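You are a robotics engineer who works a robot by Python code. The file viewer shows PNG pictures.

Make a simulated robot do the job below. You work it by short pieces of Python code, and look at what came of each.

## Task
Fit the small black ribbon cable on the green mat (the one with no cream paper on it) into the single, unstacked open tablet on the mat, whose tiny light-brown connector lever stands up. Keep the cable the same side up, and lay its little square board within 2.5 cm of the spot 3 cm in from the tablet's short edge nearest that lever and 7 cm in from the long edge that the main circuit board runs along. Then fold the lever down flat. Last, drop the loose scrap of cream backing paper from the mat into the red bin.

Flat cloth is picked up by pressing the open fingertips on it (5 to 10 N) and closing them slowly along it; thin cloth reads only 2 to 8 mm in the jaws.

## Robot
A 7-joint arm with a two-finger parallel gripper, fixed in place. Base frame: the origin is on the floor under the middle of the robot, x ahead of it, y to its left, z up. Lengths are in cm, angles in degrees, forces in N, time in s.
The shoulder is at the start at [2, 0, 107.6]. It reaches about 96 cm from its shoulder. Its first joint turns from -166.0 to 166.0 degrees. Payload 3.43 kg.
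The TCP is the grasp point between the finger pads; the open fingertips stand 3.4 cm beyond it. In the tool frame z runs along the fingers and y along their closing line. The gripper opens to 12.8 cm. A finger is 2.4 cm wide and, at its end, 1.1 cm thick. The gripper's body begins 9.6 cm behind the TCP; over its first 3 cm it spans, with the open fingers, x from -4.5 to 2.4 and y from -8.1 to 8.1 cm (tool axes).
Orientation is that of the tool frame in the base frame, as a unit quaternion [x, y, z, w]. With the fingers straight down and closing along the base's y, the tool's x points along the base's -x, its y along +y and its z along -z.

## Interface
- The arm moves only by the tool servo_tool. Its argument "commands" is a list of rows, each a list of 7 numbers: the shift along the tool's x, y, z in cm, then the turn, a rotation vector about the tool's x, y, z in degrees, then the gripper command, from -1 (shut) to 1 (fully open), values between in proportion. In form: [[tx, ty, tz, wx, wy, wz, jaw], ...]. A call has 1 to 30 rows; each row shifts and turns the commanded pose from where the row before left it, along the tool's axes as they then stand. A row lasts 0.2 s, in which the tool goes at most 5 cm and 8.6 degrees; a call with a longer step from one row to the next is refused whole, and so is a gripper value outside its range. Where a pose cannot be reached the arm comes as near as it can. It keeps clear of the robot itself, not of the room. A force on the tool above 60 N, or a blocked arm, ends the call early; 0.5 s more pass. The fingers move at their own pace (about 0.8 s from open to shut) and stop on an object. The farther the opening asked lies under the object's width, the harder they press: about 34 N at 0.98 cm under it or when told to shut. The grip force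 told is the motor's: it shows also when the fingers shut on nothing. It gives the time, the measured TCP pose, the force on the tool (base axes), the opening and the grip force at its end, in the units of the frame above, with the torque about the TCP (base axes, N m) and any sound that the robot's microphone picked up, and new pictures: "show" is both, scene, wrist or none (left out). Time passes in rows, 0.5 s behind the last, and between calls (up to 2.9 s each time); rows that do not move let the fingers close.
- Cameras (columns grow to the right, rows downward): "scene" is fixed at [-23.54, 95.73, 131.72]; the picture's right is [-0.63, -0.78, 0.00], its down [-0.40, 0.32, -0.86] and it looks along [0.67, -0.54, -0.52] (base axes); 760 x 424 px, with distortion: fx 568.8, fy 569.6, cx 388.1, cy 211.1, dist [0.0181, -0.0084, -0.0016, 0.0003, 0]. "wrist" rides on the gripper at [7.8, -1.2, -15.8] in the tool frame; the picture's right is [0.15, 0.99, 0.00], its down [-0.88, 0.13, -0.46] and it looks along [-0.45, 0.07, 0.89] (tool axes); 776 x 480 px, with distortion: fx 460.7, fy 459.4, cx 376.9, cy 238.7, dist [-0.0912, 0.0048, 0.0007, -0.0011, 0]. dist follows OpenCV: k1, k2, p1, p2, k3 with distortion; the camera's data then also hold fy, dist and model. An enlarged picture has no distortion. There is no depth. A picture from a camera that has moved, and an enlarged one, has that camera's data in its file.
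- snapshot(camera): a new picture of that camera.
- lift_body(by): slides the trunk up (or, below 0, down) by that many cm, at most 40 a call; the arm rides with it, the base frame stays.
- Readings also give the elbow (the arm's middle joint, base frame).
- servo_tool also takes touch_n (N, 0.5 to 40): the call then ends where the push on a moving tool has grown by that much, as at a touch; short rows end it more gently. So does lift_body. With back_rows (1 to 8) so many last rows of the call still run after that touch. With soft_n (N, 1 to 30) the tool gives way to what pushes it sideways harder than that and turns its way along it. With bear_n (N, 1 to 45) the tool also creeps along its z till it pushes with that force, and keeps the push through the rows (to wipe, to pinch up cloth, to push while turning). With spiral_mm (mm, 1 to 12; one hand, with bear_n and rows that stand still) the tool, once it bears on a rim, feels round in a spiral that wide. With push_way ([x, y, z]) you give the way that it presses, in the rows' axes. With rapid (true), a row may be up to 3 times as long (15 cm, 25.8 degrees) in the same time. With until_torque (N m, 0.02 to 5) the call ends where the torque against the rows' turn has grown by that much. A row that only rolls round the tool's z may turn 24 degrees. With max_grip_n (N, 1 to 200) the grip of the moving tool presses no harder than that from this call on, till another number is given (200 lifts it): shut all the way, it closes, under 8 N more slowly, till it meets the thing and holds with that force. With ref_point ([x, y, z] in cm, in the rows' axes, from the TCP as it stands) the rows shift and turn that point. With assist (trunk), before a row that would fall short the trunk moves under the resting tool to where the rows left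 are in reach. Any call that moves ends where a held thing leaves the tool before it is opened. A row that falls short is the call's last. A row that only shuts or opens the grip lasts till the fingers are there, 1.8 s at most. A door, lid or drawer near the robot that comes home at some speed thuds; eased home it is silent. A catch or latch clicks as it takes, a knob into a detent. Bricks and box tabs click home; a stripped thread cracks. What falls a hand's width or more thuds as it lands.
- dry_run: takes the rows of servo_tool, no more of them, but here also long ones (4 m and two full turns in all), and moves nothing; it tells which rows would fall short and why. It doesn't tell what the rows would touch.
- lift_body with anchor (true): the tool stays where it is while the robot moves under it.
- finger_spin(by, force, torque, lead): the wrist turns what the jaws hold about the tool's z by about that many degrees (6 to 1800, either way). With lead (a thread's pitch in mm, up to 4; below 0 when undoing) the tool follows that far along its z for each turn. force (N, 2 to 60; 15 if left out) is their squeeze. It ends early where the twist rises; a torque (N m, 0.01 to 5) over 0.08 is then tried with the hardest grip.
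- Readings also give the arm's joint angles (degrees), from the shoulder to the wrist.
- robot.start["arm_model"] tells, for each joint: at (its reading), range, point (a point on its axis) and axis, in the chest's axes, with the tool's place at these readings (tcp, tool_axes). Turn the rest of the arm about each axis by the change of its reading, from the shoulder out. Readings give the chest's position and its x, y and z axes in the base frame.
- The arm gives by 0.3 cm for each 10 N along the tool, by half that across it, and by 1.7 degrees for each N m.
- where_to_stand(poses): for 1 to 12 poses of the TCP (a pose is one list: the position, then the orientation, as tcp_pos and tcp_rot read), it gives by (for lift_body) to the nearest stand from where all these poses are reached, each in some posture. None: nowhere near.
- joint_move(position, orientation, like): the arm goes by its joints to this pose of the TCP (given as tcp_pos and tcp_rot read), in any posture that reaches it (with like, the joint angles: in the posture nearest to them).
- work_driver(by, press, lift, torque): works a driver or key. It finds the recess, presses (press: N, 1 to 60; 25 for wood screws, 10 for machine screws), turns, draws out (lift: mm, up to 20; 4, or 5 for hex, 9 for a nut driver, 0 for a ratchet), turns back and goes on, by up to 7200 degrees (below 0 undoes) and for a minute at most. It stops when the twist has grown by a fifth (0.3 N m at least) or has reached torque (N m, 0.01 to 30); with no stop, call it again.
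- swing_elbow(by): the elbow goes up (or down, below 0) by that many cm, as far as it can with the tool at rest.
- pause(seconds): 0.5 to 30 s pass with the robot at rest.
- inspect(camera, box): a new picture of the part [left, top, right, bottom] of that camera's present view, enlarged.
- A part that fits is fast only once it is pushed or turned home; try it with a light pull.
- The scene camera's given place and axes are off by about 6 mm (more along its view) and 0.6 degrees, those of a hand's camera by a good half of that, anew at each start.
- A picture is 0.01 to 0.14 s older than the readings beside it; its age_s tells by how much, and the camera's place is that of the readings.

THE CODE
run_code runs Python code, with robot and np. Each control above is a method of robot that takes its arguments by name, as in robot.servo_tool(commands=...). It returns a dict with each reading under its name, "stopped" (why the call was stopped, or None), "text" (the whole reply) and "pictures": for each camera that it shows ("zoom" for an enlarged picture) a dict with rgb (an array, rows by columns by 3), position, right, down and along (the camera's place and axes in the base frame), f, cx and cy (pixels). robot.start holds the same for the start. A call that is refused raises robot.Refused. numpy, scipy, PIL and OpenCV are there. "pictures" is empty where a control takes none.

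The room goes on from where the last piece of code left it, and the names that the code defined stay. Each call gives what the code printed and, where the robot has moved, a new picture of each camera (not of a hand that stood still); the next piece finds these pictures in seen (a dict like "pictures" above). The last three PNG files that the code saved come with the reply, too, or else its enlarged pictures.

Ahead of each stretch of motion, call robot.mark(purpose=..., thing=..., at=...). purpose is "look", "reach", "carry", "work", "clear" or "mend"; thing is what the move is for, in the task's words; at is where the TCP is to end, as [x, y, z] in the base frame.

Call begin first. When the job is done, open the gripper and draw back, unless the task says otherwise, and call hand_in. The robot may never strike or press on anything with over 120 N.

Request:
begin()

```text
The code runs in /workdir/runs/start0.
clock: 0.0
tcp_pos: [29.86, 41.18, 110.26]
tcp_rot: [-0.001, 1.0, 0.0, 0.0]
contact_force: [0.4, -0.1, 0.6]
torque: [0.01, -0.01, -0.05]
width: 12.8
gripper_force: 0.0
joint angles: [-48.2, 18.7, 10.1, 85.8, -3.3, 75.7, 58.6]
elbow: [11.42, 11.85, 140.6]
trunk travel left (down, up): [-14.0, 18.5]
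chest position: [0.03, -0.01, 107.48]
chest axes: [[1.0, 0.0, 0.0], [0.0, 1.0, 0.0], [0.0, 0.0, 1.0]]
at 0 s; pictures: scene, wrist
```

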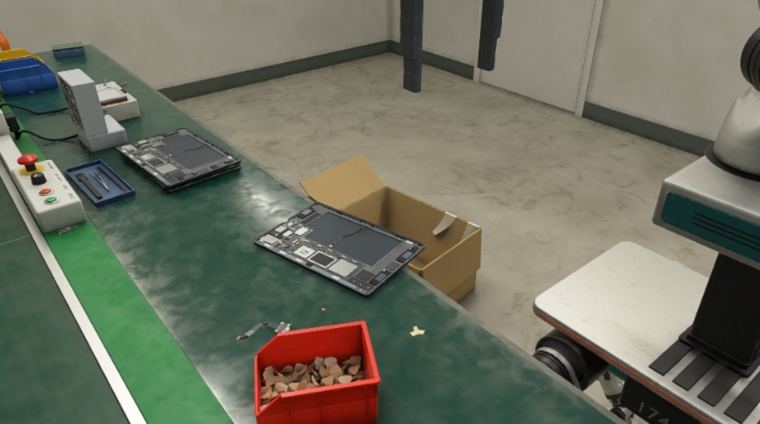

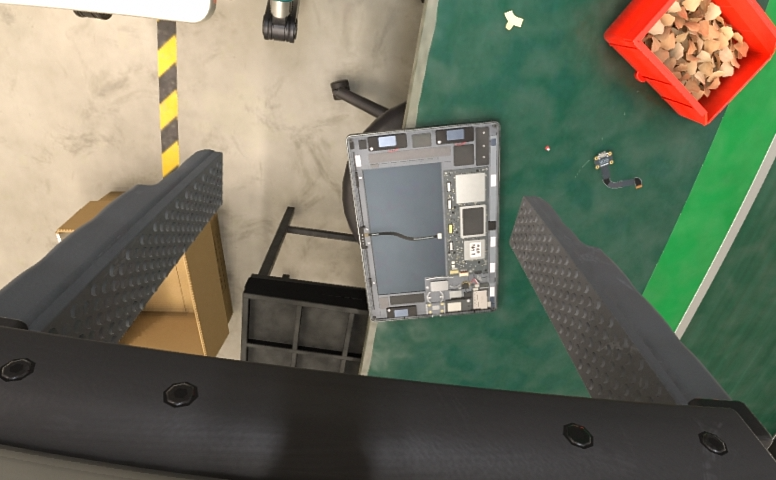

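```python
print(robot.start.keys())
print(robot.start['text'])
print(robot.start['arm_model'])
for k,p in robot.start['pictures'].items():
    print(k,{a:b for a,b in p.items() if a!='rgb'})
r=robot.inspect(camera='wrist',box=[330,105,520,335])
print(r['text'])
r=robot.inspect(camera='wrist',box=[570,130,670,210])
r=robot.inspect(camera='scene',box=[240,190,440,305])
```

```text
dict_keys(['stopped', 'text', 'clock', 'tcp_pos', 'tcp_rot', 'contact_force', 'torque', 'width', 'gripper_force', 'joint angles', 'elbow', 'trunk travel left (down, up)', 'chest position', 'chest axes', 'pictures', 'arm_model'])
clock: 0.0
tcp_pos: [29.86, 41.18, 110.26]
tcp_rot: [-0.001, 1.0, 0.0, 0.0]
contact_force: [0.4, -0.1, 0.6]
torque: [0.01, -0.01, -0.05]
width: 12.8
gripper_force: 0.0
joint angles: [-48.2, 18.7, 10.1, 85.8, -3.3, 75.7, 58.6]
elbow: [11.42, 11.85, 140.6]
trunk travel left (down, up): [-14.0, 18.5]
chest position: [0.03, -0.01, 107.48]
chest axes: [[1.0, 0.0, 0.0], [0.0, 1.0, 0.0], [0.0, 0.0, 1.0]]
{'at': [-48.23, 18.74, 10.09, 85.83, -3.33, 75.71, 58.63], 'range': [[-164.0, 164.0], [-84.0, 118.0], [-147.0, 147.0], [2.0, 147.0], [-164.0, 164.0], [-115.0, 115.0], [-172.0, 172.0]], 'point': [[2.0, 0.0, -15.0], [2.0, 0.0, 0.0], [4.31, 2.59, 10.23], [11.47, 11.55, 32.95], [17.76, 21.47, 33.67], [29.77, 41.16, 27.8], [29.77, 41.16, 20.8]], 'axis': [[0.0, 0.0, -1.0], [-0.7459, 0.6661, 0.0], [0.214, 0.2397, 0.947], [-0.8449, 0.532, 0.0563], [0.5045, 0.8274, -0.2467], [-0.8538, 0.5206, 0.0], [0.0, 0.0, -1.0]], 'slides': [False, False, False, False, False, False, False], 'tcp': [29.77, 41.16, 2.7], 'tool_axes': [[-1.0, 0.0001, 0.0], [0.0001, 1.0, 0.0], [0.0, 0.0, -1.0]]}
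scene {'position': array([-23.54,  95.73, 131.72]), 'right': array([-0.6262, -0.7796,  0.    ]), 'down': array([-0.4041,  0.3246, -0.8552]), 'along': array([ 0.6667, -0.5356, -0.5183]), 'f': 568.8, 'cx': 388.1, 'cy': 211.1, 'fy': 569.6, 'dist': array([ 0.0181, -0.0084, -0.0016,  0.0003,  0.    ]), 'model': 'radial', 'age_s': 0.034}
wrist {'position': array([ 22.04,  39.93, 125.9 ]), 'right': array([-1.483e-01,  9.889e-01, -9.000e-04]), 'down': array([0.8806, 0.1325, 0.4548]), 'along': array([ 0.4499,  0.0667, -0.8906]), 'f': 460.7, 'cx': 376.9, 'cy': 238.7, 'fy': 459.4, 'dist': array([-0.0912,  0.0048,  0.0007, -0.0011,  0.    ]), 'model': 'radial', 'age_s': 0.035}
2.05 times; it has an f, cx and cy of its own
at 0 s; pictures: 002_zoom.png, 003_zoom.png, 004_zoom.png
```

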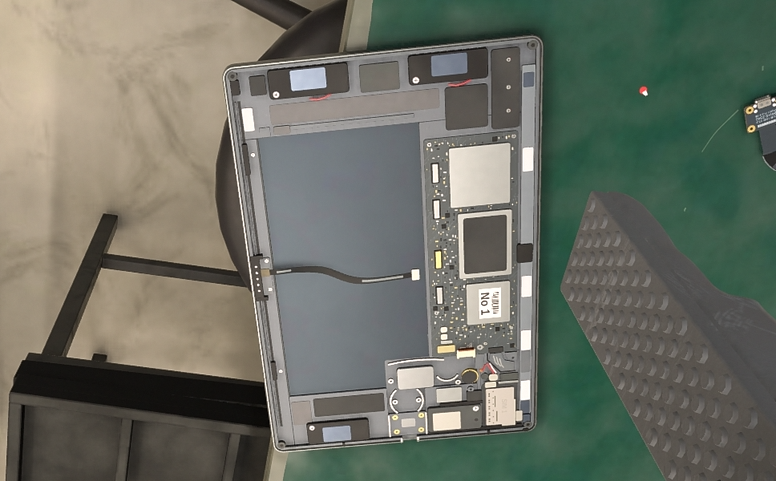

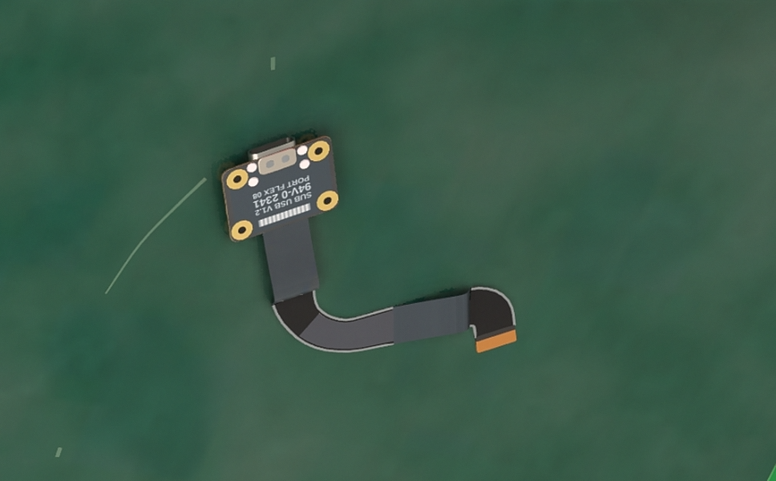

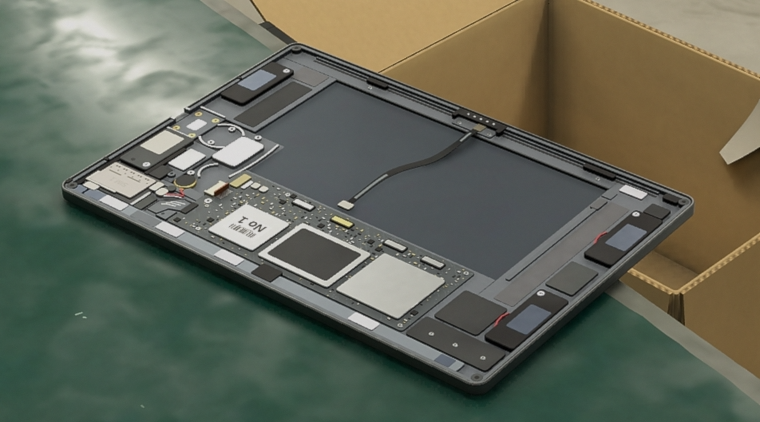

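```python
Z={}
Z['w_conn']=robot.inspect(camera='wrist',box=[415,255,505,322])['pictures']['zoom']
Z['s_conn']=robot.inspect(camera='scene',box=[255,205,335,260])['pictures']['zoom']
Z['s_cable']=robot.inspect(camera='scene',box=[225,305,305,355])['pictures']['zoom']
for k,p in Z.items():
    print(k,{a:b for a,b in p.items() if a!='rgb'})
```

```text
w_conn {'position': array([ 22.04,  39.93, 125.9 ]), 'right': array([-1.483e-01,  9.889e-01, -9.000e-04]), 'down': array([0.8806, 0.1325, 0.4548]), 'along': array([ 0.4499,  0.0667, -0.8906]), 'f': 3260.1, 'cx': -205.3, 'cy': -116.0, 'age_s': 0.035}
s_conn {'position': array([-23.54,  95.73, 131.72]), 'right': array([-0.6262, -0.7796,  0.    ]), 'down': array([-0.4041,  0.3246, -0.8552]), 'along': array([ 0.6667, -0.5356, -0.5183]), 'f': 4361.7, 'cx': 1093.4, 'cy': 46.8, 'age_s': 0.034}
s_cable {'position': array([-23.54,  95.73, 131.72]), 'right': array([-0.6262, -0.7796,  0.    ]), 'down': array([-0.4041,  0.3246, -0.8552]), 'along': array([ 0.6667, -0.5356, -0.5183]), 'f': 4803.6, 'cx': 1418.5, 'cy': -792.2, 'age_s': 0.034}
at 0 s; pictures: 005_zoom.png, 006_zoom.png, 007_zoom.png
```

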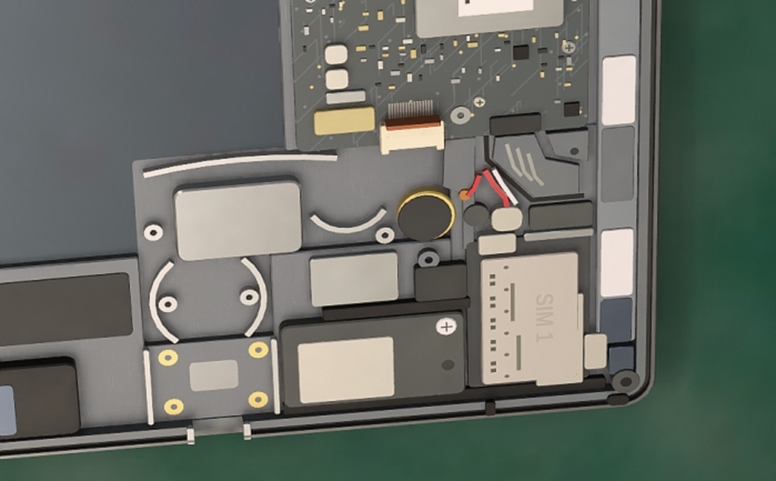

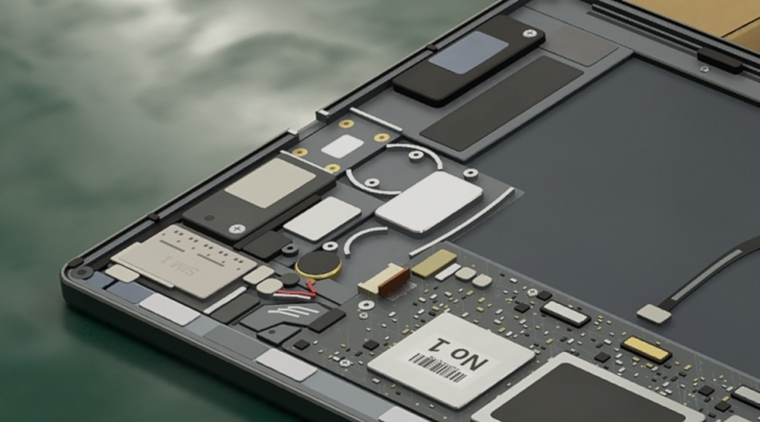

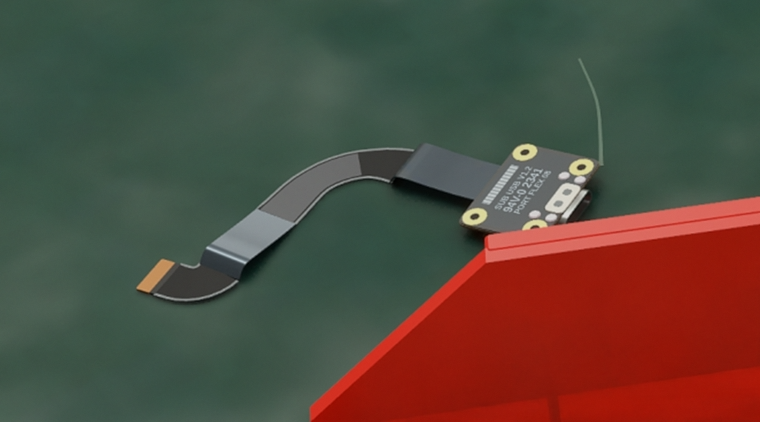

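```python
import cv2
from scipy.spatial.transform import Rotation as R
from PIL import Image
def ray(p,u,v):
    fy=p.get('fy',p['f'])
    if p.get('dist') is not None:
        K=np.array([[p['f'],0,p['cx']],[0,fy,p['cy']],[0,0,1]])
        x,y=cv2.undistortPoints(np.array([[[u,v]]],float),K,np.array(p['dist']))[0,0]
    else:
        x,y=(u-p['cx'])/p['f'],(v-p['cy'])/fy
    d=x*np.array(p['right'])+y*np.array(p['down'])+np.array(p['along'])
    return np.array(p['position'],float),d/np.linalg.norm(d)
def onz(p,u,v,z):
    o,d=ray(p,u,v); return o+d*(z-o[2])/d[2]
def tri(*obs):
    A=np.zeros((3,3));b=np.zeros(3);rs=[]
    for p,u,v in obs:
        o,d=ray(p,u,v);M=np.eye(3)-np.outer(d,d);A+=M;b+=M@o;rs.append((o,M))
    X=np.linalg.solve(A,b)
    return X.round(2),[round(float(np.linalg.norm(M@(X-o))),2) for o,M in rs]
def proj(p,X):
    d=np.array(X,float)-p['position'];x=d@p['right']/(d@p['along']);y=d@p['down']/(d@p['along'])
    if p.get('dist') is not None:
        k1,k2,p1,p2,k3=p['dist'];r2=x*x+y*y;s=1+k1*r2+k2*r2*r2
        x,y=x*s+2*p1*x*y+p2*(r2+2*x*x),y*s+p1*(r2+2*y*y)+2*p2*x*y
    return np.array([p['f']*x+p['cx'],p.get('fy',p['f'])*y+p['cy']])
W0=robot.start['pictures']['wrist'];S0=robot.start['pictures']['scene']
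Z['w_cable']=robot.inspect(camera='wrist',box=[570,130,670,210])['pictures']['zoom']
Z['w_tab']=robot.inspect(camera='wrist',box=[330,105,520,335])['pictures']['zoom']
Z['s_tab']=robot.inspect(camera='scene',box=[240,190,440,305])['pictures']['zoom']
print('rings')
for a,b in [((168,357),(381,137)),((258,349),(333,168)),((174,406),(346,124)),((258,399),(299,152)),((446,326),(237,229)),((153,232),(471,173)),((385,235),(330,245)),((460,115),(366,305)),((625,381),(83,272))]:
    print(tri((Z['w_conn'],*a),(Z['s_conn'],*b)))
print('cable')
for a,b in [((237,179),(581,167)),((241,230),(525,152)),((327,201),(475,216)),((478,352),(161,260)),((517,341),(136,290))]:
    print(tri((Z['w_cable'],*a),(Z['s_cable'],*b)))
Z['w_scrap']=robot.inspect(camera='wrist',box=[470,0,560,55])['pictures']['zoom']
Z['s_scrap']=robot.inspect(camera='scene',box=[385,310,450,350])['pictures']['zoom']
Z['s_far']=robot.inspect(camera='scene',box=[0,30,260,240])['pictures']['zoom']
```

```text
rings
(array([57.54, 52.63, 74.22]), [0.35, 0.35])
(array([57.06, 54.28, 74.25]), [0.33, 0.33])
(array([58.66, 52.97, 74.19]), [0.34, 0.34])
(array([58.24, 54.54, 74.21]), [0.33, 0.33])
(array([55.78, 57.62, 74.53]), [0.3, 0.3])
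(array([54.76, 51.77, 74.24]), [0.35, 0.35])
(array([54.11, 56.08, 74.3 ]), [0.32, 0.32])
(array([51.23, 56.8 , 74.46]), [0.32, 0.32])
(array([56.49, 61.31, 74.52]), [0.27, 0.27])
cable
(array([33.78, 67.9 , 74.62]), [0.25, 0.25])
(array([34.81, 68.43, 74.53]), [0.24, 0.24])
(array([33.94, 69.91, 74.56]), [0.22, 0.22])
(array([36.65, 74.47, 74.27]), [0.19, 0.19])
(array([36.26, 75.14, 74.29]), [0.16, 0.16])
at 0 s; pictures: 011_zoom.png, 012_zoom.png, 013_zoom.png
```

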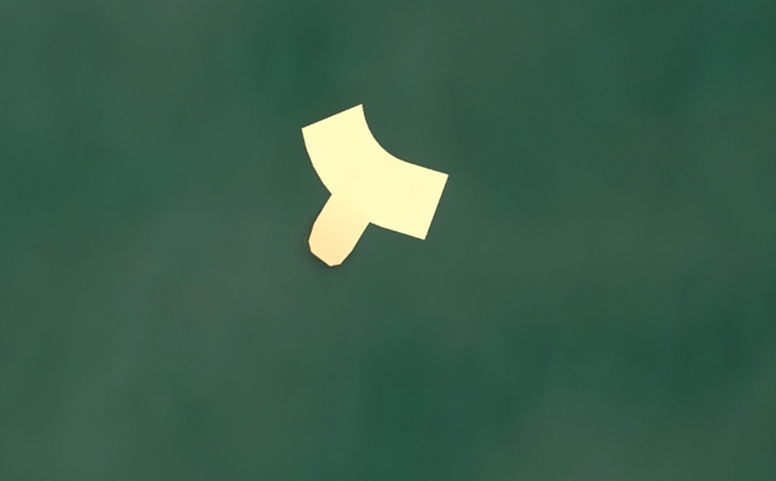

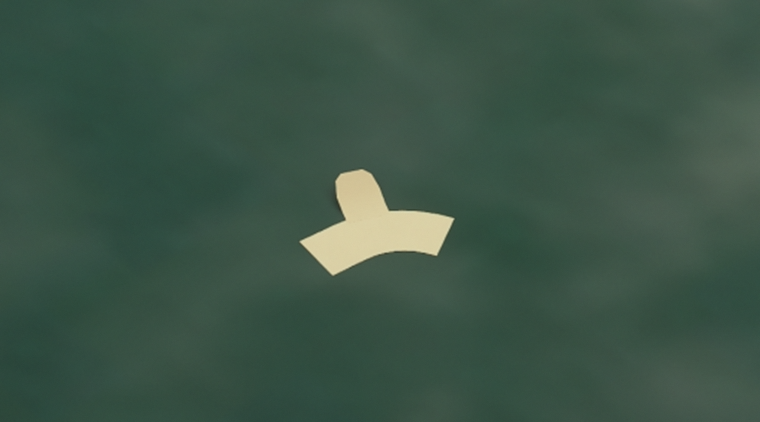

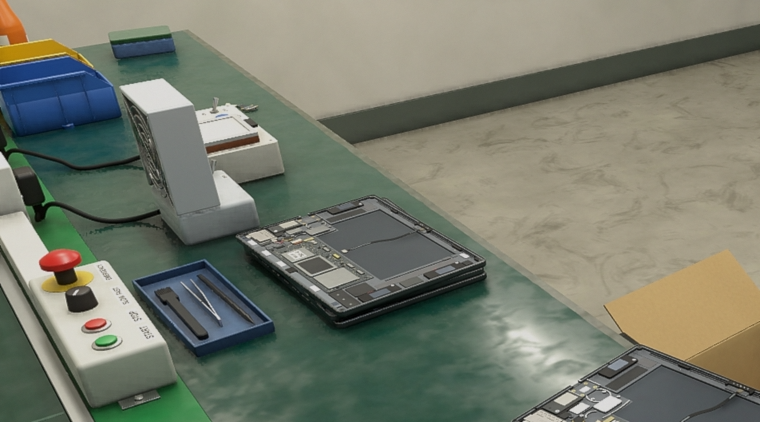

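```python
print('scrap')
for a,b in [((302,128),(454,218)),((361,104),(437,256)),((448,175),(333,275)),((425,239),(299,241)),((331,194),(389,211)),((370,222),(346,220)),((329,266),(339,174)),((311,253),(363,169))]:
    print(tri((Z['w_scrap'],*a),(Z['s_scrap'],*b)))
print('tablet corners')
for a in [(222,66),(543,34),(535,433),(274,452)]:
    print(onz(Z['w_tab'],*a,74.7).round(2))
print('bench edge', [onz(W0,*a,74).round(1) for a in [(427,0),(405,120),(360,375)]])
print('lever')
for a,b in [((386,120),(409,267)),((440,117),(381,284))]:
    print(tri((Z['w_conn'],*a),(Z['s_conn'],*b)))
Z['w_bin']=robot.inspect(camera='wrist',box=[590,0,776,135])['pictures']['zoom']
Z['s_bin']=robot.inspect(camera='scene',box=[230,305,410,424])['pictures']['zoom']
Z['s_lever']=robot.inspect(camera='scene',box=[280,232,312,250])['pictures']['zoom']
```

```text
scrap
(array([20.52, 53.15, 74.55]), [0.37, 0.37])
(array([20.13, 53.82, 74.54]), [0.36, 0.36])
(array([20.74, 55.16, 74.53]), [0.35, 0.35])
(array([21.52, 55.09, 74.53]), [0.36, 0.36])
(array([21.2 , 53.74, 74.52]), [0.37, 0.37])
(array([21.43, 54.32, 74.53]), [0.36, 0.36])
(array([22.03, 53.91, 74.69]), [0.38, 0.38])
(array([21.9 , 53.62, 74.71]), [0.36, 0.36])
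tablet corners
[35.46 38.33 74.7 ]
[31.19 55.16 74.7 ]
[56.7  61.72 74.7 ]
[60.82 44.83 74.7 ]
bench edge [array([20.3, 44.8, 74. ]), array([32.9, 44.7, 74. ]), array([71.5, 44.7, 74. ])]
lever
(array([51.43, 55.43, 74.78]), [0.39, 0.39])
(array([51.16, 56.35, 74.85]), [0.37, 0.37])
at 0 s; pictures: 014_zoom.png, 015_zoom.png, 016_zoom.png
```

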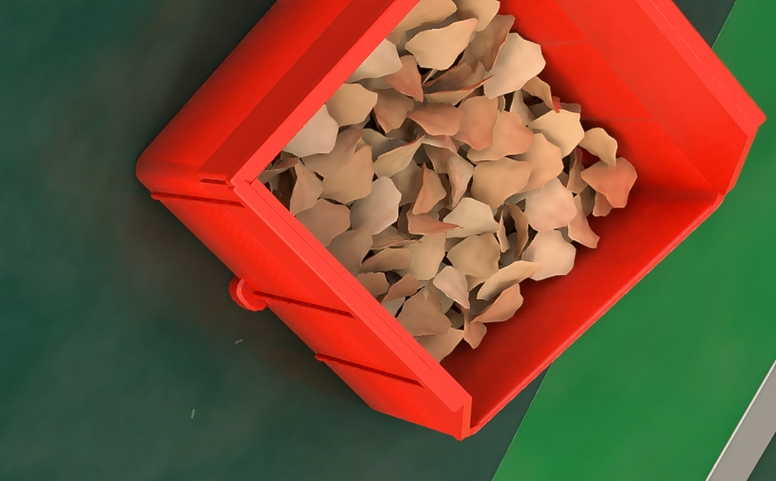

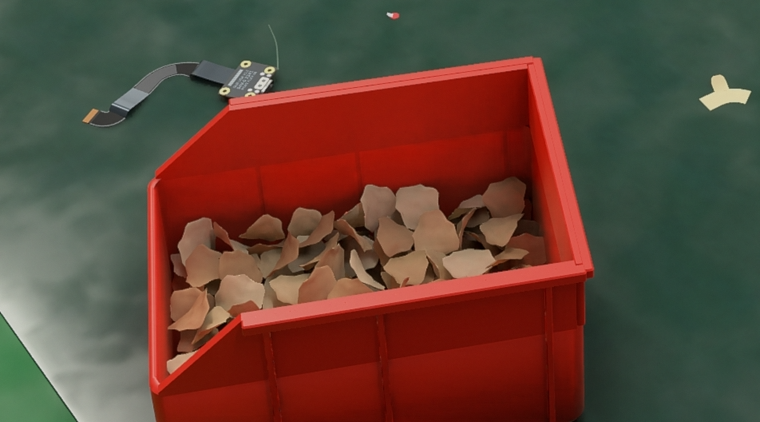

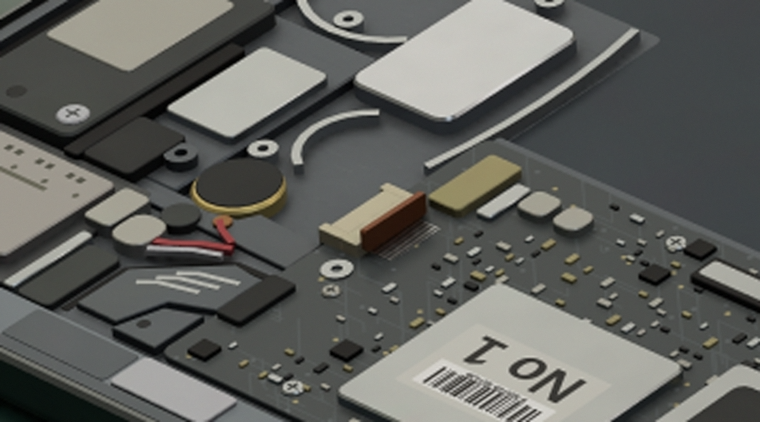

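```python
Z['s_st']=robot.inspect(camera='scene',box=[125,140,175,170])['pictures']['zoom']
Z['w_lever']=robot.inspect(camera='wrist',box=[448,262,480,284])['pictures']['zoom']
Z['s_cable2']=robot.inspect(camera='scene',box=[260,316,296,338])['pictures']['zoom']
for a,b in [((232,181),(540,58)),((465,436),(229,100))]:
    print(tri((Z['w_bin'],*a),(Z['s_bin'],*b)))
```

```text
(array([20.76, 63.59, 82.07]), [0.25, 0.25])
(array([26.34, 73.57, 82.13]), [0.24, 0.24])
at 0 s; pictures: 017_zoom.png, 018_zoom.png, 019_zoom.png
```

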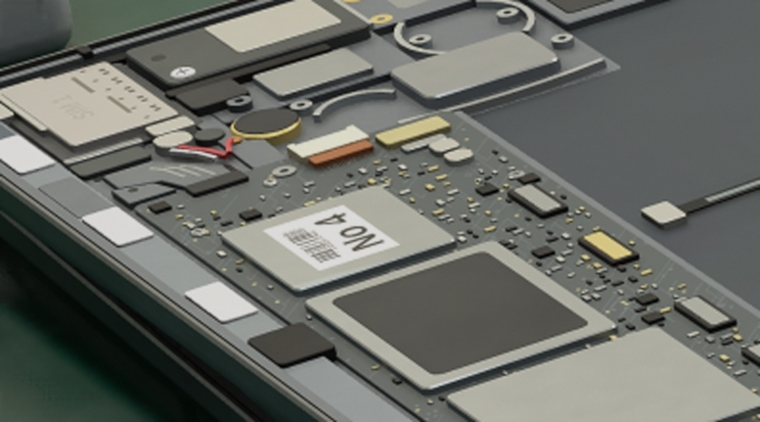

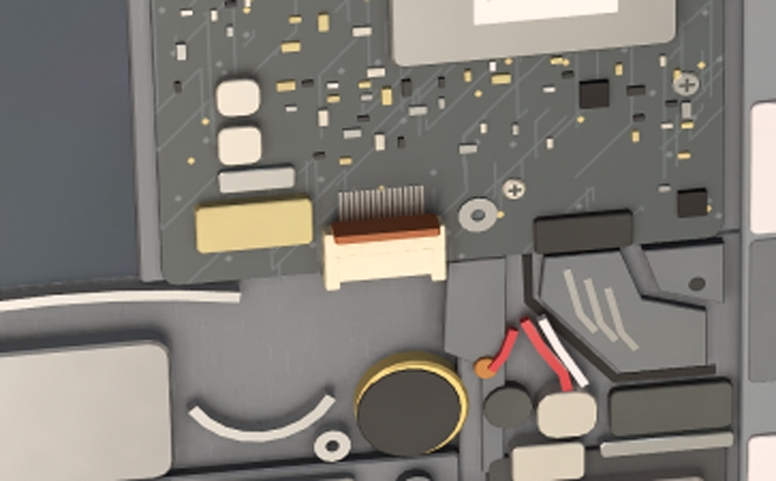

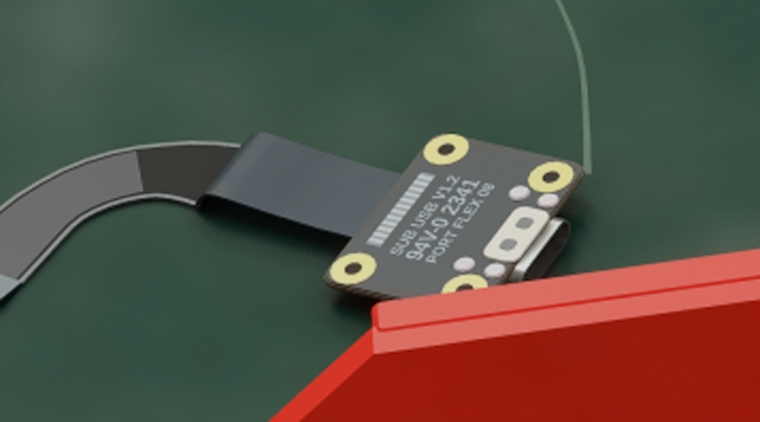

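```python
Z['s_f']=robot.inspect(camera='scene',box=[390,30,515,100])['pictures']['zoom']
Z['w_fl']=robot.inspect(camera='wrist',box=[130,135,270,235])['pictures']['zoom']
Z['w_fr']=robot.inspect(camera='wrist',box=[470,180,610,280])['pictures']['zoom']
T0p=np.array(robot.start['tcp_pos']);T0R=R.from_quat(robot.start['tcp_rot'])
for k in ['s_f','w_fl','w_fr']:
    print(k)
    for y in [-7.5,-6.4,6.4,7.5]:
        print(y,[proj(Z[k],T0p+T0R.apply([x,y,3.4])).round(0) for x in (-1.2,1.2)])
```

```text
s_f
-7.5 [array([582., 217.]), array([658., 241.])]
-6.4 [array([551., 226.]), array([626., 250.])]
6.4 [array([145., 337.]), array([219., 366.])]
7.5 [array([107., 348.]), array([180., 377.])]
w_fl
-7.5 [array([450., 340.]), array([445., 100.])]
-6.4 [array([565., 355.]), array([567., 117.])]
6.4 [array([1847.,  527.]), array([1917.,  307.])]
7.5 [array([1953.,  541.]), array([2028.,  323.])]
w_fr
-7.5 [array([-1172.,   123.]), array([-1177.,  -118.])]
-6.4 [array([-1056.,   139.]), array([-1054.,  -101.])]
6.4 [array([235., 311.]), array([305.,  91.])]
7.5 [array([341., 326.]), array([416., 106.])]
at 0 s; pictures: 020_zoom.png, 021_zoom.png, 022_zoom.png
```

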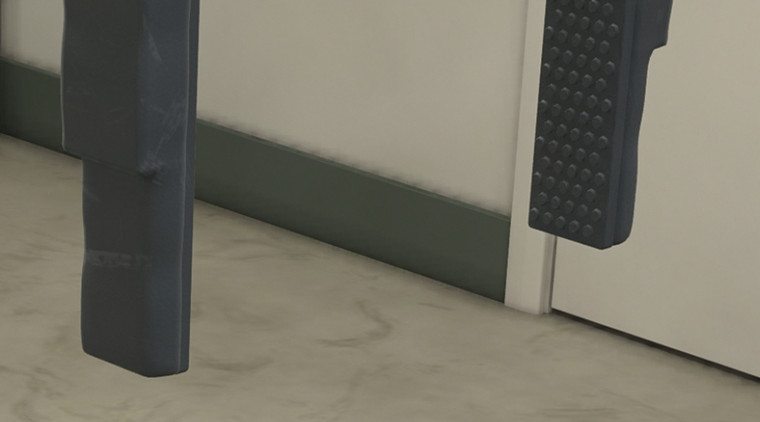

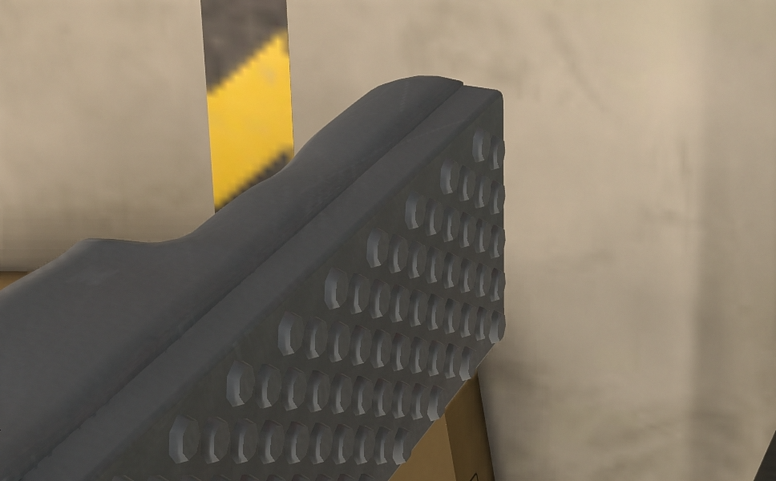

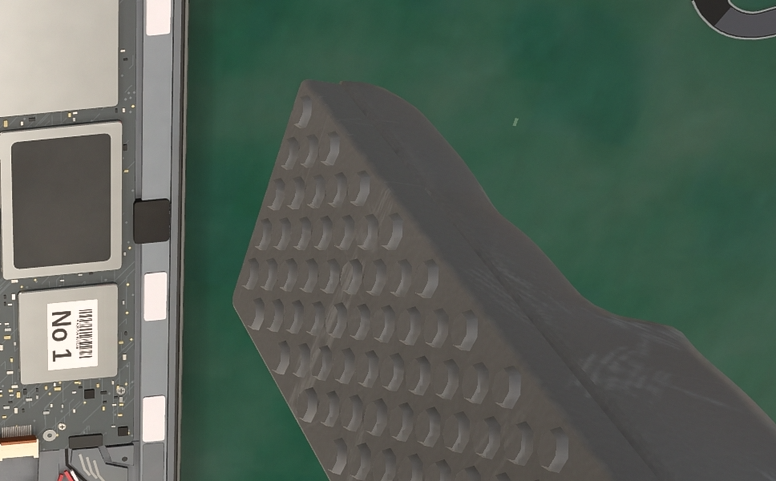

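```python
DOWN=R.from_quat([0,1,0,0])
def ori(yaw,lean=0,leandir=0):
    # yaw about base z; the fingers' tips lean toward base direction leandir
    ax=np.array([np.sin(np.radians(leandir)),-np.cos(np.radians(leandir)),0])
    return R.from_rotvec(ax*np.radians(lean))*R.from_euler('z',yaw,degrees=True)*DOWN
def row(p0,R0,p1,R1,jaw):
    return list(R0.inv().apply(np.array(p1)-p0))+list(np.degrees((R0.inv()*R1).as_rotvec()))+[jaw]
print(ori(30,10,60).apply([0,0,1]))
for name,p,o in [('cable',[33.9,68.9,77.7],ori(30)),('tab',[55.5,54,78],ori(194)),('tab14',[55.5,54,78],ori(14)),('lever',[52,56,78],ori(194)),('scrap',[21,54,77.7],ori(90)),('bin',[20,71,88],ori(60))]:
    print(name, robot.dry_run(commands=[row(T0p,T0R,p,o,0)])['text'])
    print(robot.where_to_stand(poses=[list(p)+list(o.as_quat())])['text'])
```

```text
[ 0.08682409  0.15038373 -0.98480775]
cable would fall short: row 1 (row 1: the arm is stretched; short by 7.1 cm and 5.0 degrees; no clear posture reaches the last pose from here; it does with the tool turned by [29.0, -8.0, 0.0] degrees about the base axes; with assist the robot looks for a place from which the rows are in reach)
by: None
tab would fall short: row 1 (row 1: joint 7 at its end (1 is at the shoulder); short by 7.9 cm and 30.0 degrees; no clear posture reaches the last pose from here; it does with the tool turned by [26.0, -16.0, 0.0] degrees about the base axes; with assist the robot looks for a place from which the rows are in reach)
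by: None
tab14 would fall short: row 1 (row 1: the arm is stretched; short by 7.1 cm and 3.0 degrees; no clear posture reaches the last pose from here; it does with the tool turned by [26.0, -16.0, 0.0] degrees about the base axes; with assist the robot looks for a place from which the rows are in reach)
by: None
lever would fall short: row 1 (row 1: joint 7 at its end (1 is at the shoulder); short by 7.5 cm and 30.0 degrees; no clear posture reaches the last pose from here; it does with the tool turned by [26.0, -16.0, 0.0] degrees about the base axes; with assist the robot looks for a place from which the rows are in reach)
by: None
scrap every row is in reach
by: 0.0
bin would fall short: row 1 (row 1: the arm is stretched; short by 3.1 cm and 5.0 degrees; no clear posture reaches the last pose from here; it does with the tool turned by [29.0, 8.0, 0.0] degrees about the base axes; with assist the robot looks for a place from which the rows are in reach)
by: None
at 0 s; pictures: scene, wrist
```

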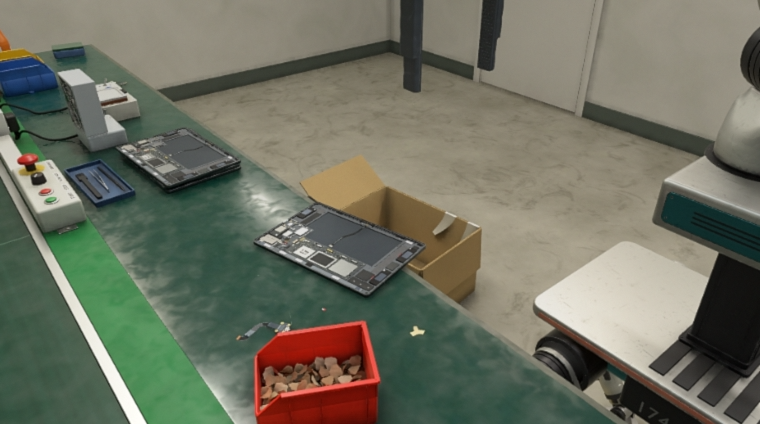

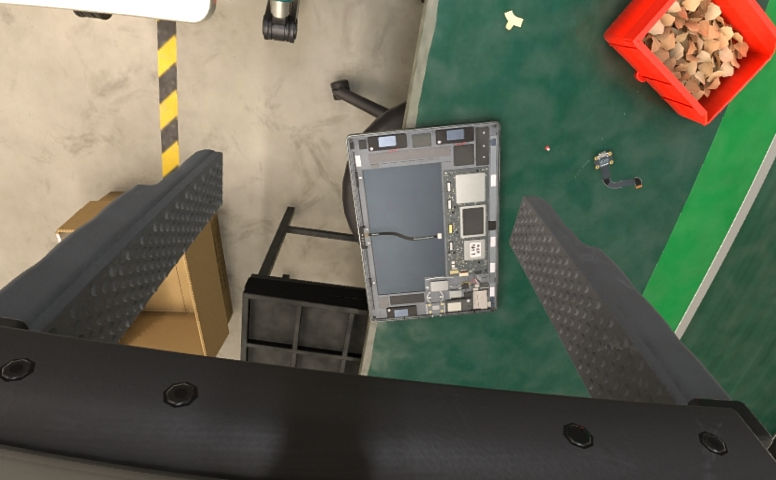

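```python
am=robot.start['arm_model']
def fk(q,chest=np.array([0.03,-0.01,107.48])):
    Rr=R.identity();t=np.zeros(3);pts=[]
    for i in range(7):
        p=np.array(am['point'][i]);a=np.array(am['axis'][i]);a=a/np.linalg.norm(a)
        pts.append(Rr.apply(p)+t+chest)
        Ri=R.from_rotvec(a*np.radians(q[i]-am['at'][i]))
        t=t+Rr.apply(p-Ri.apply(p));Rr=Rr*Ri
    return Rr.apply(am['tcp'])+t+chest,Rr*R.from_matrix(np.array(am['tool_axes']).T),pts
for q4 in [2,10,20,30,40,50,60]:
    q=list(am['at']);q[3]=q4
    _,_,pts=fk(q);print(q4,np.linalg.norm(pts[5]-pts[1]).round(2))
def tcp_for(edge,o):
    # TCP so that the lowest (tool +x) fingertip edge is at 'edge'
    return np.array(edge,float)-o.apply([1.2,0,3.4])
def wd(p,o,sz=107.5): return np.linalg.norm(p-o.apply([0,0,25.1])-np.array([2,0,sz]))
for L in [20,25,30,35,40]:
    o=ori(30,L,30);p=tcp_for([33.7,68.8,74.3],o)
    s=f'L {L} pick {wd(p,o):.1f} |'
    for ph in [70,80,90,100]:
        o=ori(ph,L,ph);p=tcp_for([55.3,53.2,74.8],o);s+=f' {ph}:{wd(p,o):.1f}'
        s+='('+robot.dry_run(commands=[row(T0p,T0R,p,o,0)])['text'][:5]+')'
    o=ori(14.4,L,14.4);p=tcp_for([51.8,56,75],o);s+=f' | lever {wd(p,o):.1f}'
    print(s)
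```

```text
2 71.12
10 71.36
20 71.17
30 70.45
40 69.18
50 67.39
60 65.09
L 20 pick 69.2 | 70:67.8(every) 80:68.7(every) 90:69.7(every) 100:70.9(every) | lever 68.2
L 25 pick 67.5 | 70:65.9(every) 80:66.9(every) 90:68.3(every) 100:69.9(every) | lever 66.4
L 30 pick 65.9 | 70:64.0(every) 80:65.4(every) 90:67.0(every) 100:69.0(every) | lever 64.8
L 35 pick 64.5 | 70:62.3(every) 80:63.9(every) 90:65.9(every) 100:68.2(every) | lever 63.4
L 40 pick 63.3 | 70:60.8(every) 80:62.7(every) 90:65.0(every) 100:67.6(every) | lever 62.1
at 0 s; pictures: scene, wrist
```

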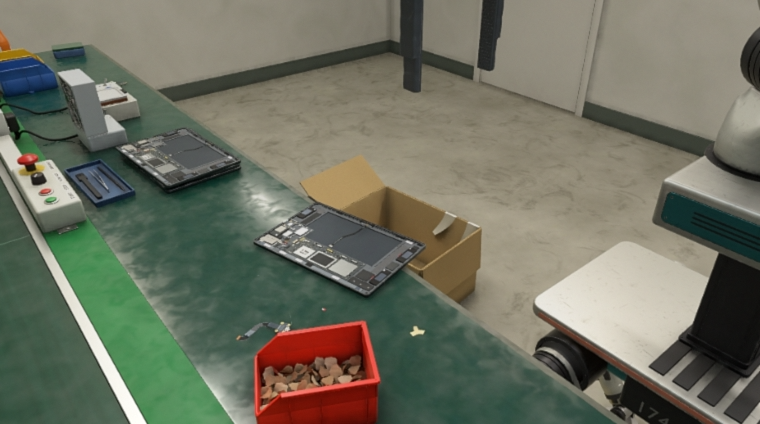

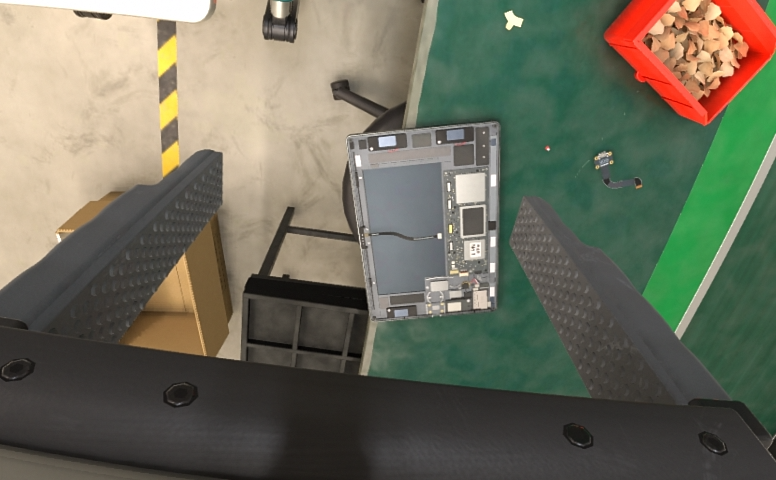

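```python
from scipy.spatial.transform import Slerp
from scipy.interpolate import PchipInterpolator
class St: pass
st=St(); st.p=T0p.copy(); st.R=T0R; st.jaw=1.0; st.last=robot.start
def J(w): return float(np.clip(-1+2*w/12.8,-1,1))
def plan(wps,vmax=4.0,wmax=7.0,nmin=2):
    # wps: list of (pos, R, jaw); one smooth run through them
    P=[st.p]+[np.array(w[0],float) for w in wps];Rs=[st.R]+[w[1] for w in wps];Js=[st.jaw]+[w[2] for w in wps]
    c=[0]
    for i in range(1,len(P)):
        c.append(c[-1]+max(np.linalg.norm(P[i]-P[i-1])/vmax,np.degrees((Rs[i-1].inv()*Rs[i]).magnitude())/wmax,1e-3))
    c=np.array(c);fp=PchipInterpolator(c,np.array(P));fr=Slerp(c,R.concatenate(Rs))
    n=max(nmin,int(np.ceil(c[-1]))+2)
    while True:
        v=np.array([min(1,(i+0.7)/2.7,(n-i-0.5)/3.0) for i in range(n)]);s=np.cumsum(v)/v.sum()*c[-1];s=np.minimum(s,c[-1])
        rows=[];p0,R0=st.p,st.R
        for x in s:
            p1,R1=fp(x),fr(x);rows.append([float(a) for a in row(p0,R0,p1,R1,np.interp(x,c,Js))]);p0,R0=p1,R1
        a=np.array(rows)
        if np.linalg.norm(a[:,:3],axis=1).max()<=min(4.9,vmax*1.2) and np.linalg.norm(a[:,3:6],axis=1).max()<=min(8.5,wmax*1.2): return rows
        n+=1
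def upd(r,jaw=None):
    st.p=np.array(r['tcp_pos'],float);st.R=R.from_quat(r['tcp_rot']);st.last=r
    if jaw is not None: st.jaw=jaw
def edge(): return st.p+st.R.apply([1.2,0,3.4])
def run(rows,**k):
    r=robot.servo_tool(commands=rows,**k);upd(r,rows[-1][6]);print(r['text']);print('edge',edge().round(2));return r
o=ori(30,25,30);p=tcp_for([33.4,68.6,78.3],o)
rows=plan([(p,o,J(3.8))]);print(len(rows),p,robot.dry_run(commands=rows)['text'])
robot.mark(purpose='reach',thing='small black ribbon cable',at=[float(a) for a in tcp_for([33.7,68.8,74.3],o)])
r=run(rows)
print(np.degrees((o.inv()*st.R).as_rotvec()))
```

```text
12 [33.09746897 68.42533363 81.88858839] every row is in reach
clock: 3.0
tcp_pos: [33.04, 68.22, 81.77]
tcp_rot: [-0.253, 0.943, 0.054, 0.208]
contact_force: [-1.1, 0.2, 0.3]
torque: [0.01, -0.01, 0.0]
width: 3.93
gripper_force: 0.2
joint angles: [-69.0, 66.6, 4.5, 52.9, -29.1, 44.8, 58.0]
elbow: [14.08, 32.41, 118.75]
joints allow a turn about the tool's z of: [140.0, -240.0]
trunk travel left (down, up): [-14.0, 18.5]
chest position: [0.03, -0.01, 107.48]
chest axes: [[1.0, 0.0, 0.0], [0.0, 1.0, 0.0], [0.0, 0.0, 1.0]]
edge [33.34 68.38 78.18]
[ 0.17961093  0.17486811 -0.07655241]
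at 3 s; pictures: scene, wrist
```

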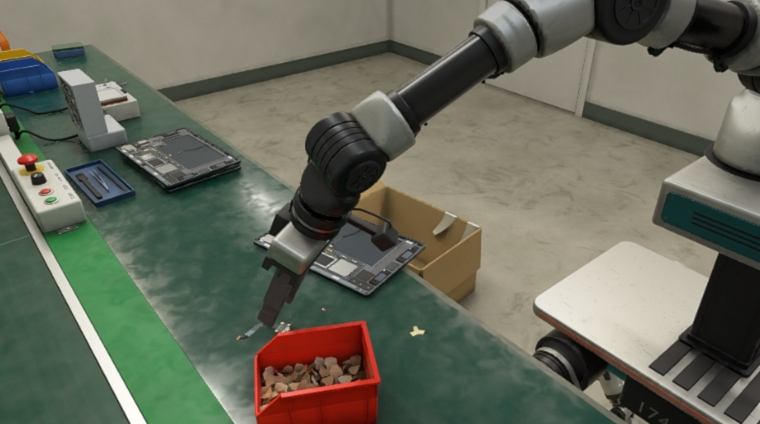

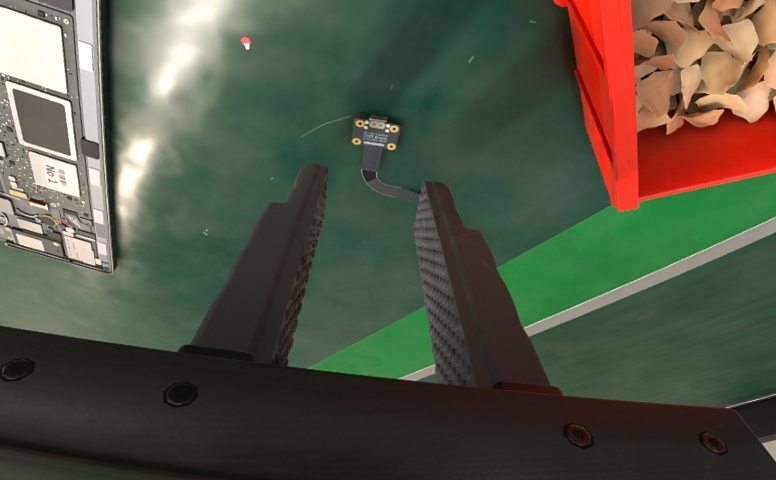

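```python
T1p,T1R=st.p.copy(),st.R
W1=seen['wrist']
print({a:b for a,b in W1.items() if a!='rgb'})
Z['w1_cable']=robot.inspect(camera='wrist',box=[305,105,445,195])['pictures']['zoom']
Z['w1_tab']=robot.inspect(camera='wrist',box=[0,180,140,280])['pictures']['zoom']
Z['s1_f']=robot.inspect(camera='scene',box=[225,295,315,350])['pictures']['zoom']
```

```text
{'position': array([21.62, 60.26, 92.84]), 'right': array([-0.6103,  0.7895, -0.0651]), 'down': array([0.4587, 0.4192, 0.7835]), 'along': array([ 0.6459,  0.4483, -0.618 ]), 'f': 460.7, 'cx': 376.9, 'cy': 238.7, 'fy': 459.4, 'dist': array([-0.0912,  0.0048,  0.0007, -0.0011,  0.    ]), 'model': 'radial', 'age_s': 0.039}
at 3 s; pictures: 060_zoom.png, 061_zoom.png, 062_zoom.png
```

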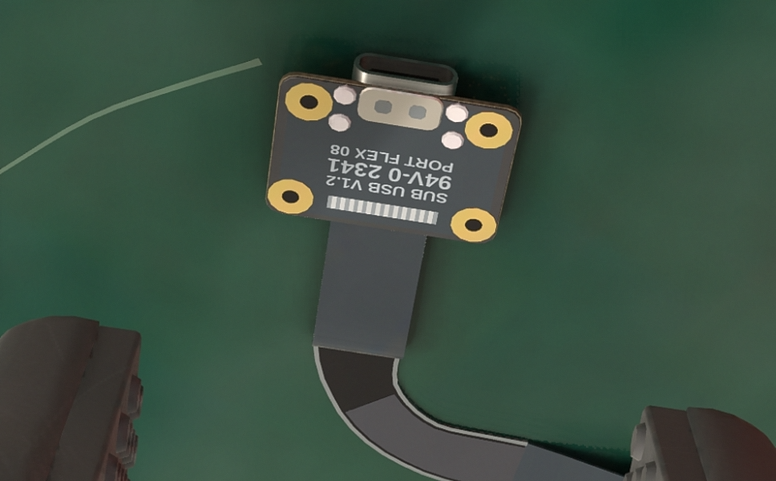

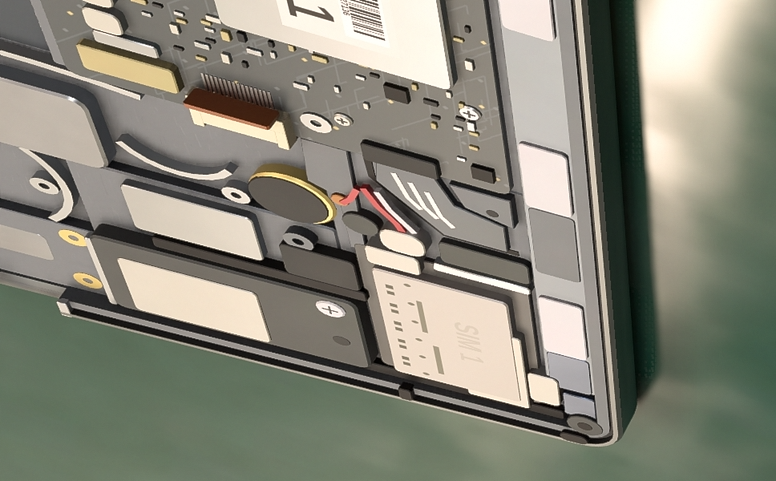

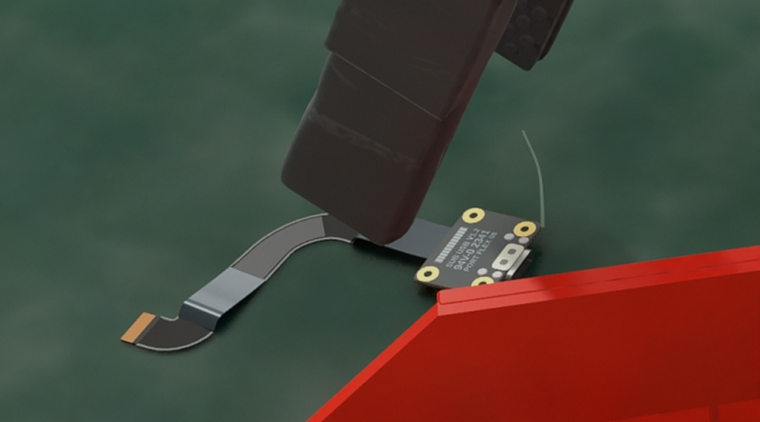

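```python
from scipy.optimize import least_squares
POSE={0:(T0p,T0R,12.8),1:(T1p,T1R,3.93)}
PI={k:(None if k.startswith('s') else (1 if k.startswith('w1') else 0)) for k in Z}
OBS={
'r1':[('w_conn',168,357),('s_conn',381,137)],
'r2':[('w_conn',258,349),('s_conn',333,168),('w1_tab',73,238)],
'r3':[('w_conn',174,406),('s_conn',346,124)],
'r4':[('w_conn',258,399),('s_conn',299,152),('w1_tab',88,281)],
'scr':[('w_conn',446,326),('s_conn',237,229),('w1_tab',330,310)],
'h1':[('w_conn',153,232),('s_conn',471,173)],
'h2':[('w_conn',385,235),('s_conn',330,245),('w1_tab',236,195),('s_lever',263,148),('w_lever',332,445)],
'h3':[('w_conn',460,115),('s_conn',366,305),('w1_tab',315,123),('s_lever',337,268),('w_lever',478,214)],
'h4':[('w_conn',625,381),('s_conn',83,272),('w1_tab',584,425)],
'h5':[('w_conn',249,297),('s_conn',372,183),('w1_tab',44,185)],
'h6':[('w_conn',428,259),('s_conn',290,249),('w1_tab',298,241)],
'b1':[('w_cable',237,179),('s_cable',581,167),('w1_cable',309,102),('s_cable2',551,177)],
'b2':[('w_cable',241.5,230),('s_cable',525,152),('w1_cable',290,197),('s_cable2',446,149.5)],
'b3':[('w_cable',327,201),('s_cable',475,216),('w1_cable',473,225),('s_cable2',352,268)],
'b4':[('w_cable',318.5,151),('w1_cable',488,130.5)],
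't1':[('w_cable',478,352),('s_cable',161,260)],
't2':[('w_cable',517,341),('s_cable',136,290)],
'm_s':[('w_cable',206,179),('s_cable',601,165),('w1_cable',260,62)],
'm_e':[('w_cable',106,293),('s_cable',579,58)],
'm_p1':[('w_scrap',302,128),('s_scrap',454,218)],
'm_p2':[('w_scrap',361,104),('s_scrap',437,256)],
'm_p3':[('w_scrap',448,175),('s_scrap',333,275)],
'm_p4':[('w_scrap',425,239),('s_scrap',299,241)],
'bin1':[('w_bin',232,181),('s_bin',540,58)],
}
FOBS=[(0,-1,1.2,'w_fl',503,91),(0,-1,-1.2,'w_fl',505,342),(0,1,1.2,'w_fr',303,79),(0,1,-1.2,'w_fr',232,302),
(0,-1,1.2,'s_f',602,250),(0,-1,-1.2,'s_f',528,226),(0,1,1.2,'s_f',188,372),(1,-1,1.2,'w1_cable',141,332),(1,1,1.2,'w1_cable',646,405),(1,-1,1.2,'s1_f',528,71)]
def adj(p,d):
    M=np.array([p['right'],p['down'],p['along']]).T
    M2=M@R.from_rotvec(np.radians(d[3:6])).as_matrix()
    q=dict(p);q['position']=np.array(p['position'])+M@d[:3];q['right'],q['down'],q['along']=M2.T;return q
CAL={}
def bundle():
    names=list(OBS);npo=len(POSE)
    X0=np.array([tri(*[(Z[k],u,v) for k,u,v in OBS[n]])[0] for n in names])
    x0=np.r_[np.zeros(12),np.zeros(3),74.3,np.zeros(6*npo),X0.ravel()]
    used=set(k for n in names for k,_,_ in OBS[n])|set(f[3] for f in FOBS)
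    def res(x,show=False):
        ds,dw,df,zm=x[:6],x[6:12],x[12:15],x[15];dp=x[16:16+6*npo].reshape(-1,6);X=x[16+6*npo:].reshape(-1,3)
        C={k:adj(Z[k],ds if PI[k] is None else dw+dp[PI[k]]) for k in used}
        r=[ds/np.array([.5,.5,.8,.5,.5,.5]),dw/np.array([.3,.3,.5,.3,.3,.3]),df/np.array([.05,.15,.05]),(dp/np.array([.03]*3+[.06]*3)).ravel()]
        for n,Xi in zip(names,X):
            e=[(proj(C[k],Xi)-[u,v])/1.2 for k,u,v in OBS[n]];r+=e
            if n.startswith('m_'): r.append([(Xi[2]-zm)/0.02])
            if show: print(n,Xi.round(2),np.abs(e).max().round(1))
        for pi,s,fx,k,u,v in FOBS:
            p,Rr,w=POSE[pi];Xi=p+Rr.apply([fx+np.sign(fx)*df[0],s*(w/2+df[1]),3.4+df[2]])
            c=C[k] if PI[k] is None else adj(Z[k],dw)
            e=(proj(c,Xi)-[u,v])/3.5;r.append(e)
            if show: print('f',k,(e*3.5).round(1))
        return np.concatenate(r)
    s=least_squares(res,x0);x=s.x;res(x,True)
    sd=np.sqrt(np.diag(np.linalg.inv(s.jac.T@s.jac)))
    CAL.update(ds=x[:6],dw=x[6:12],df=x[12:15],zm=x[15],dp=x[16:16+6*npo].reshape(-1,6),X=dict(zip(names,x[16+6*npo:].reshape(-1,3))))
    print('cost',s.cost,'\nds',x[:6].round(2),'\ndw',x[6:12].round(2),'\ndf',x[12:15].round(2),'zm',x[15].round(2),'+-',sd[15].round(2));print(CAL['dp'].round(2))
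def C(k): return adj(Z[k],CAL['ds'] if PI[k] is None else CAL['dw']+(CAL['dp'][PI[k]] if PI[k]<len(CAL['dp']) else 0))
bundle()
```

```text
r1 [56.25 52.45 75.47] 0.3
r2 [55.82 54.06 75.47] 0.5
r3 [57.32 52.78 75.46] 0.1
r4 [56.94 54.31 75.46] 0.3
scr [54.63 57.29 75.73] 0.4
h1 [53.6  51.62 75.44] 0.2
h2 [53.02 55.8  75.45] 0.4
h3 [50.26 56.5  75.59] 0.7
h4 [55.34 60.88 75.7 ] 0.3
h5 [54.73 53.65 75.43] 0.4
h6 [53.34 56.66 75.58] 0.7
b1 [33.53 67.42 75.39] 0.3
b2 [34.54 67.94 75.32] 0.4
b3 [33.7  69.4  75.33] 0.6
b4 [32.75 68.79 75.4 ] 0.0
t1 [36.34 73.84 75.08] 0.2
t2 [35.97 74.5  75.1 ] 0.9
m_s [33.69 66.97 75.06] 0.5
m_e [36.28 65.85 75.07] 0.2
m_p1 [20.55 52.99 75.06] 0.1
m_p2 [20.18 53.65 75.06] 0.3
m_p3 [20.78 54.97 75.06] 0.1
m_p4 [21.54 54.9  75.07] 0.3
bin1 [20.86 63.22 82.51] 0.2
f w_fl [0.7 0.9]
f w_fl [-0.6 -3.1]
f w_fr [ 4.5 -0.3]
f w_fr [2.8 3.8]
f s_f [0.1 0.8]
f s_f [-2.2  0.6]
f s_f [0.1 0.1]
f w1_cable [-1.  -0.2]
f w1_cable [-6.5 -1.1]
f s1_f [-2.3  1.6]
cost 12.801807345176064 
ds [-0.19 -0.32  0.76 -0.03  0.58  0.34] 
dw [ 0.18  0.07  0.68 -0.01  0.24 -0.09] 
df [-0.01  0.08  0.  ] zm 75.06 +- 0.08
[[-0.   -0.    0.    0.   -0.02 -0.02]
 [ 0.01  0.    0.02 -0.    0.03 -0.  ]]
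at 3 s; pictures: none, as the robot has not moved
```

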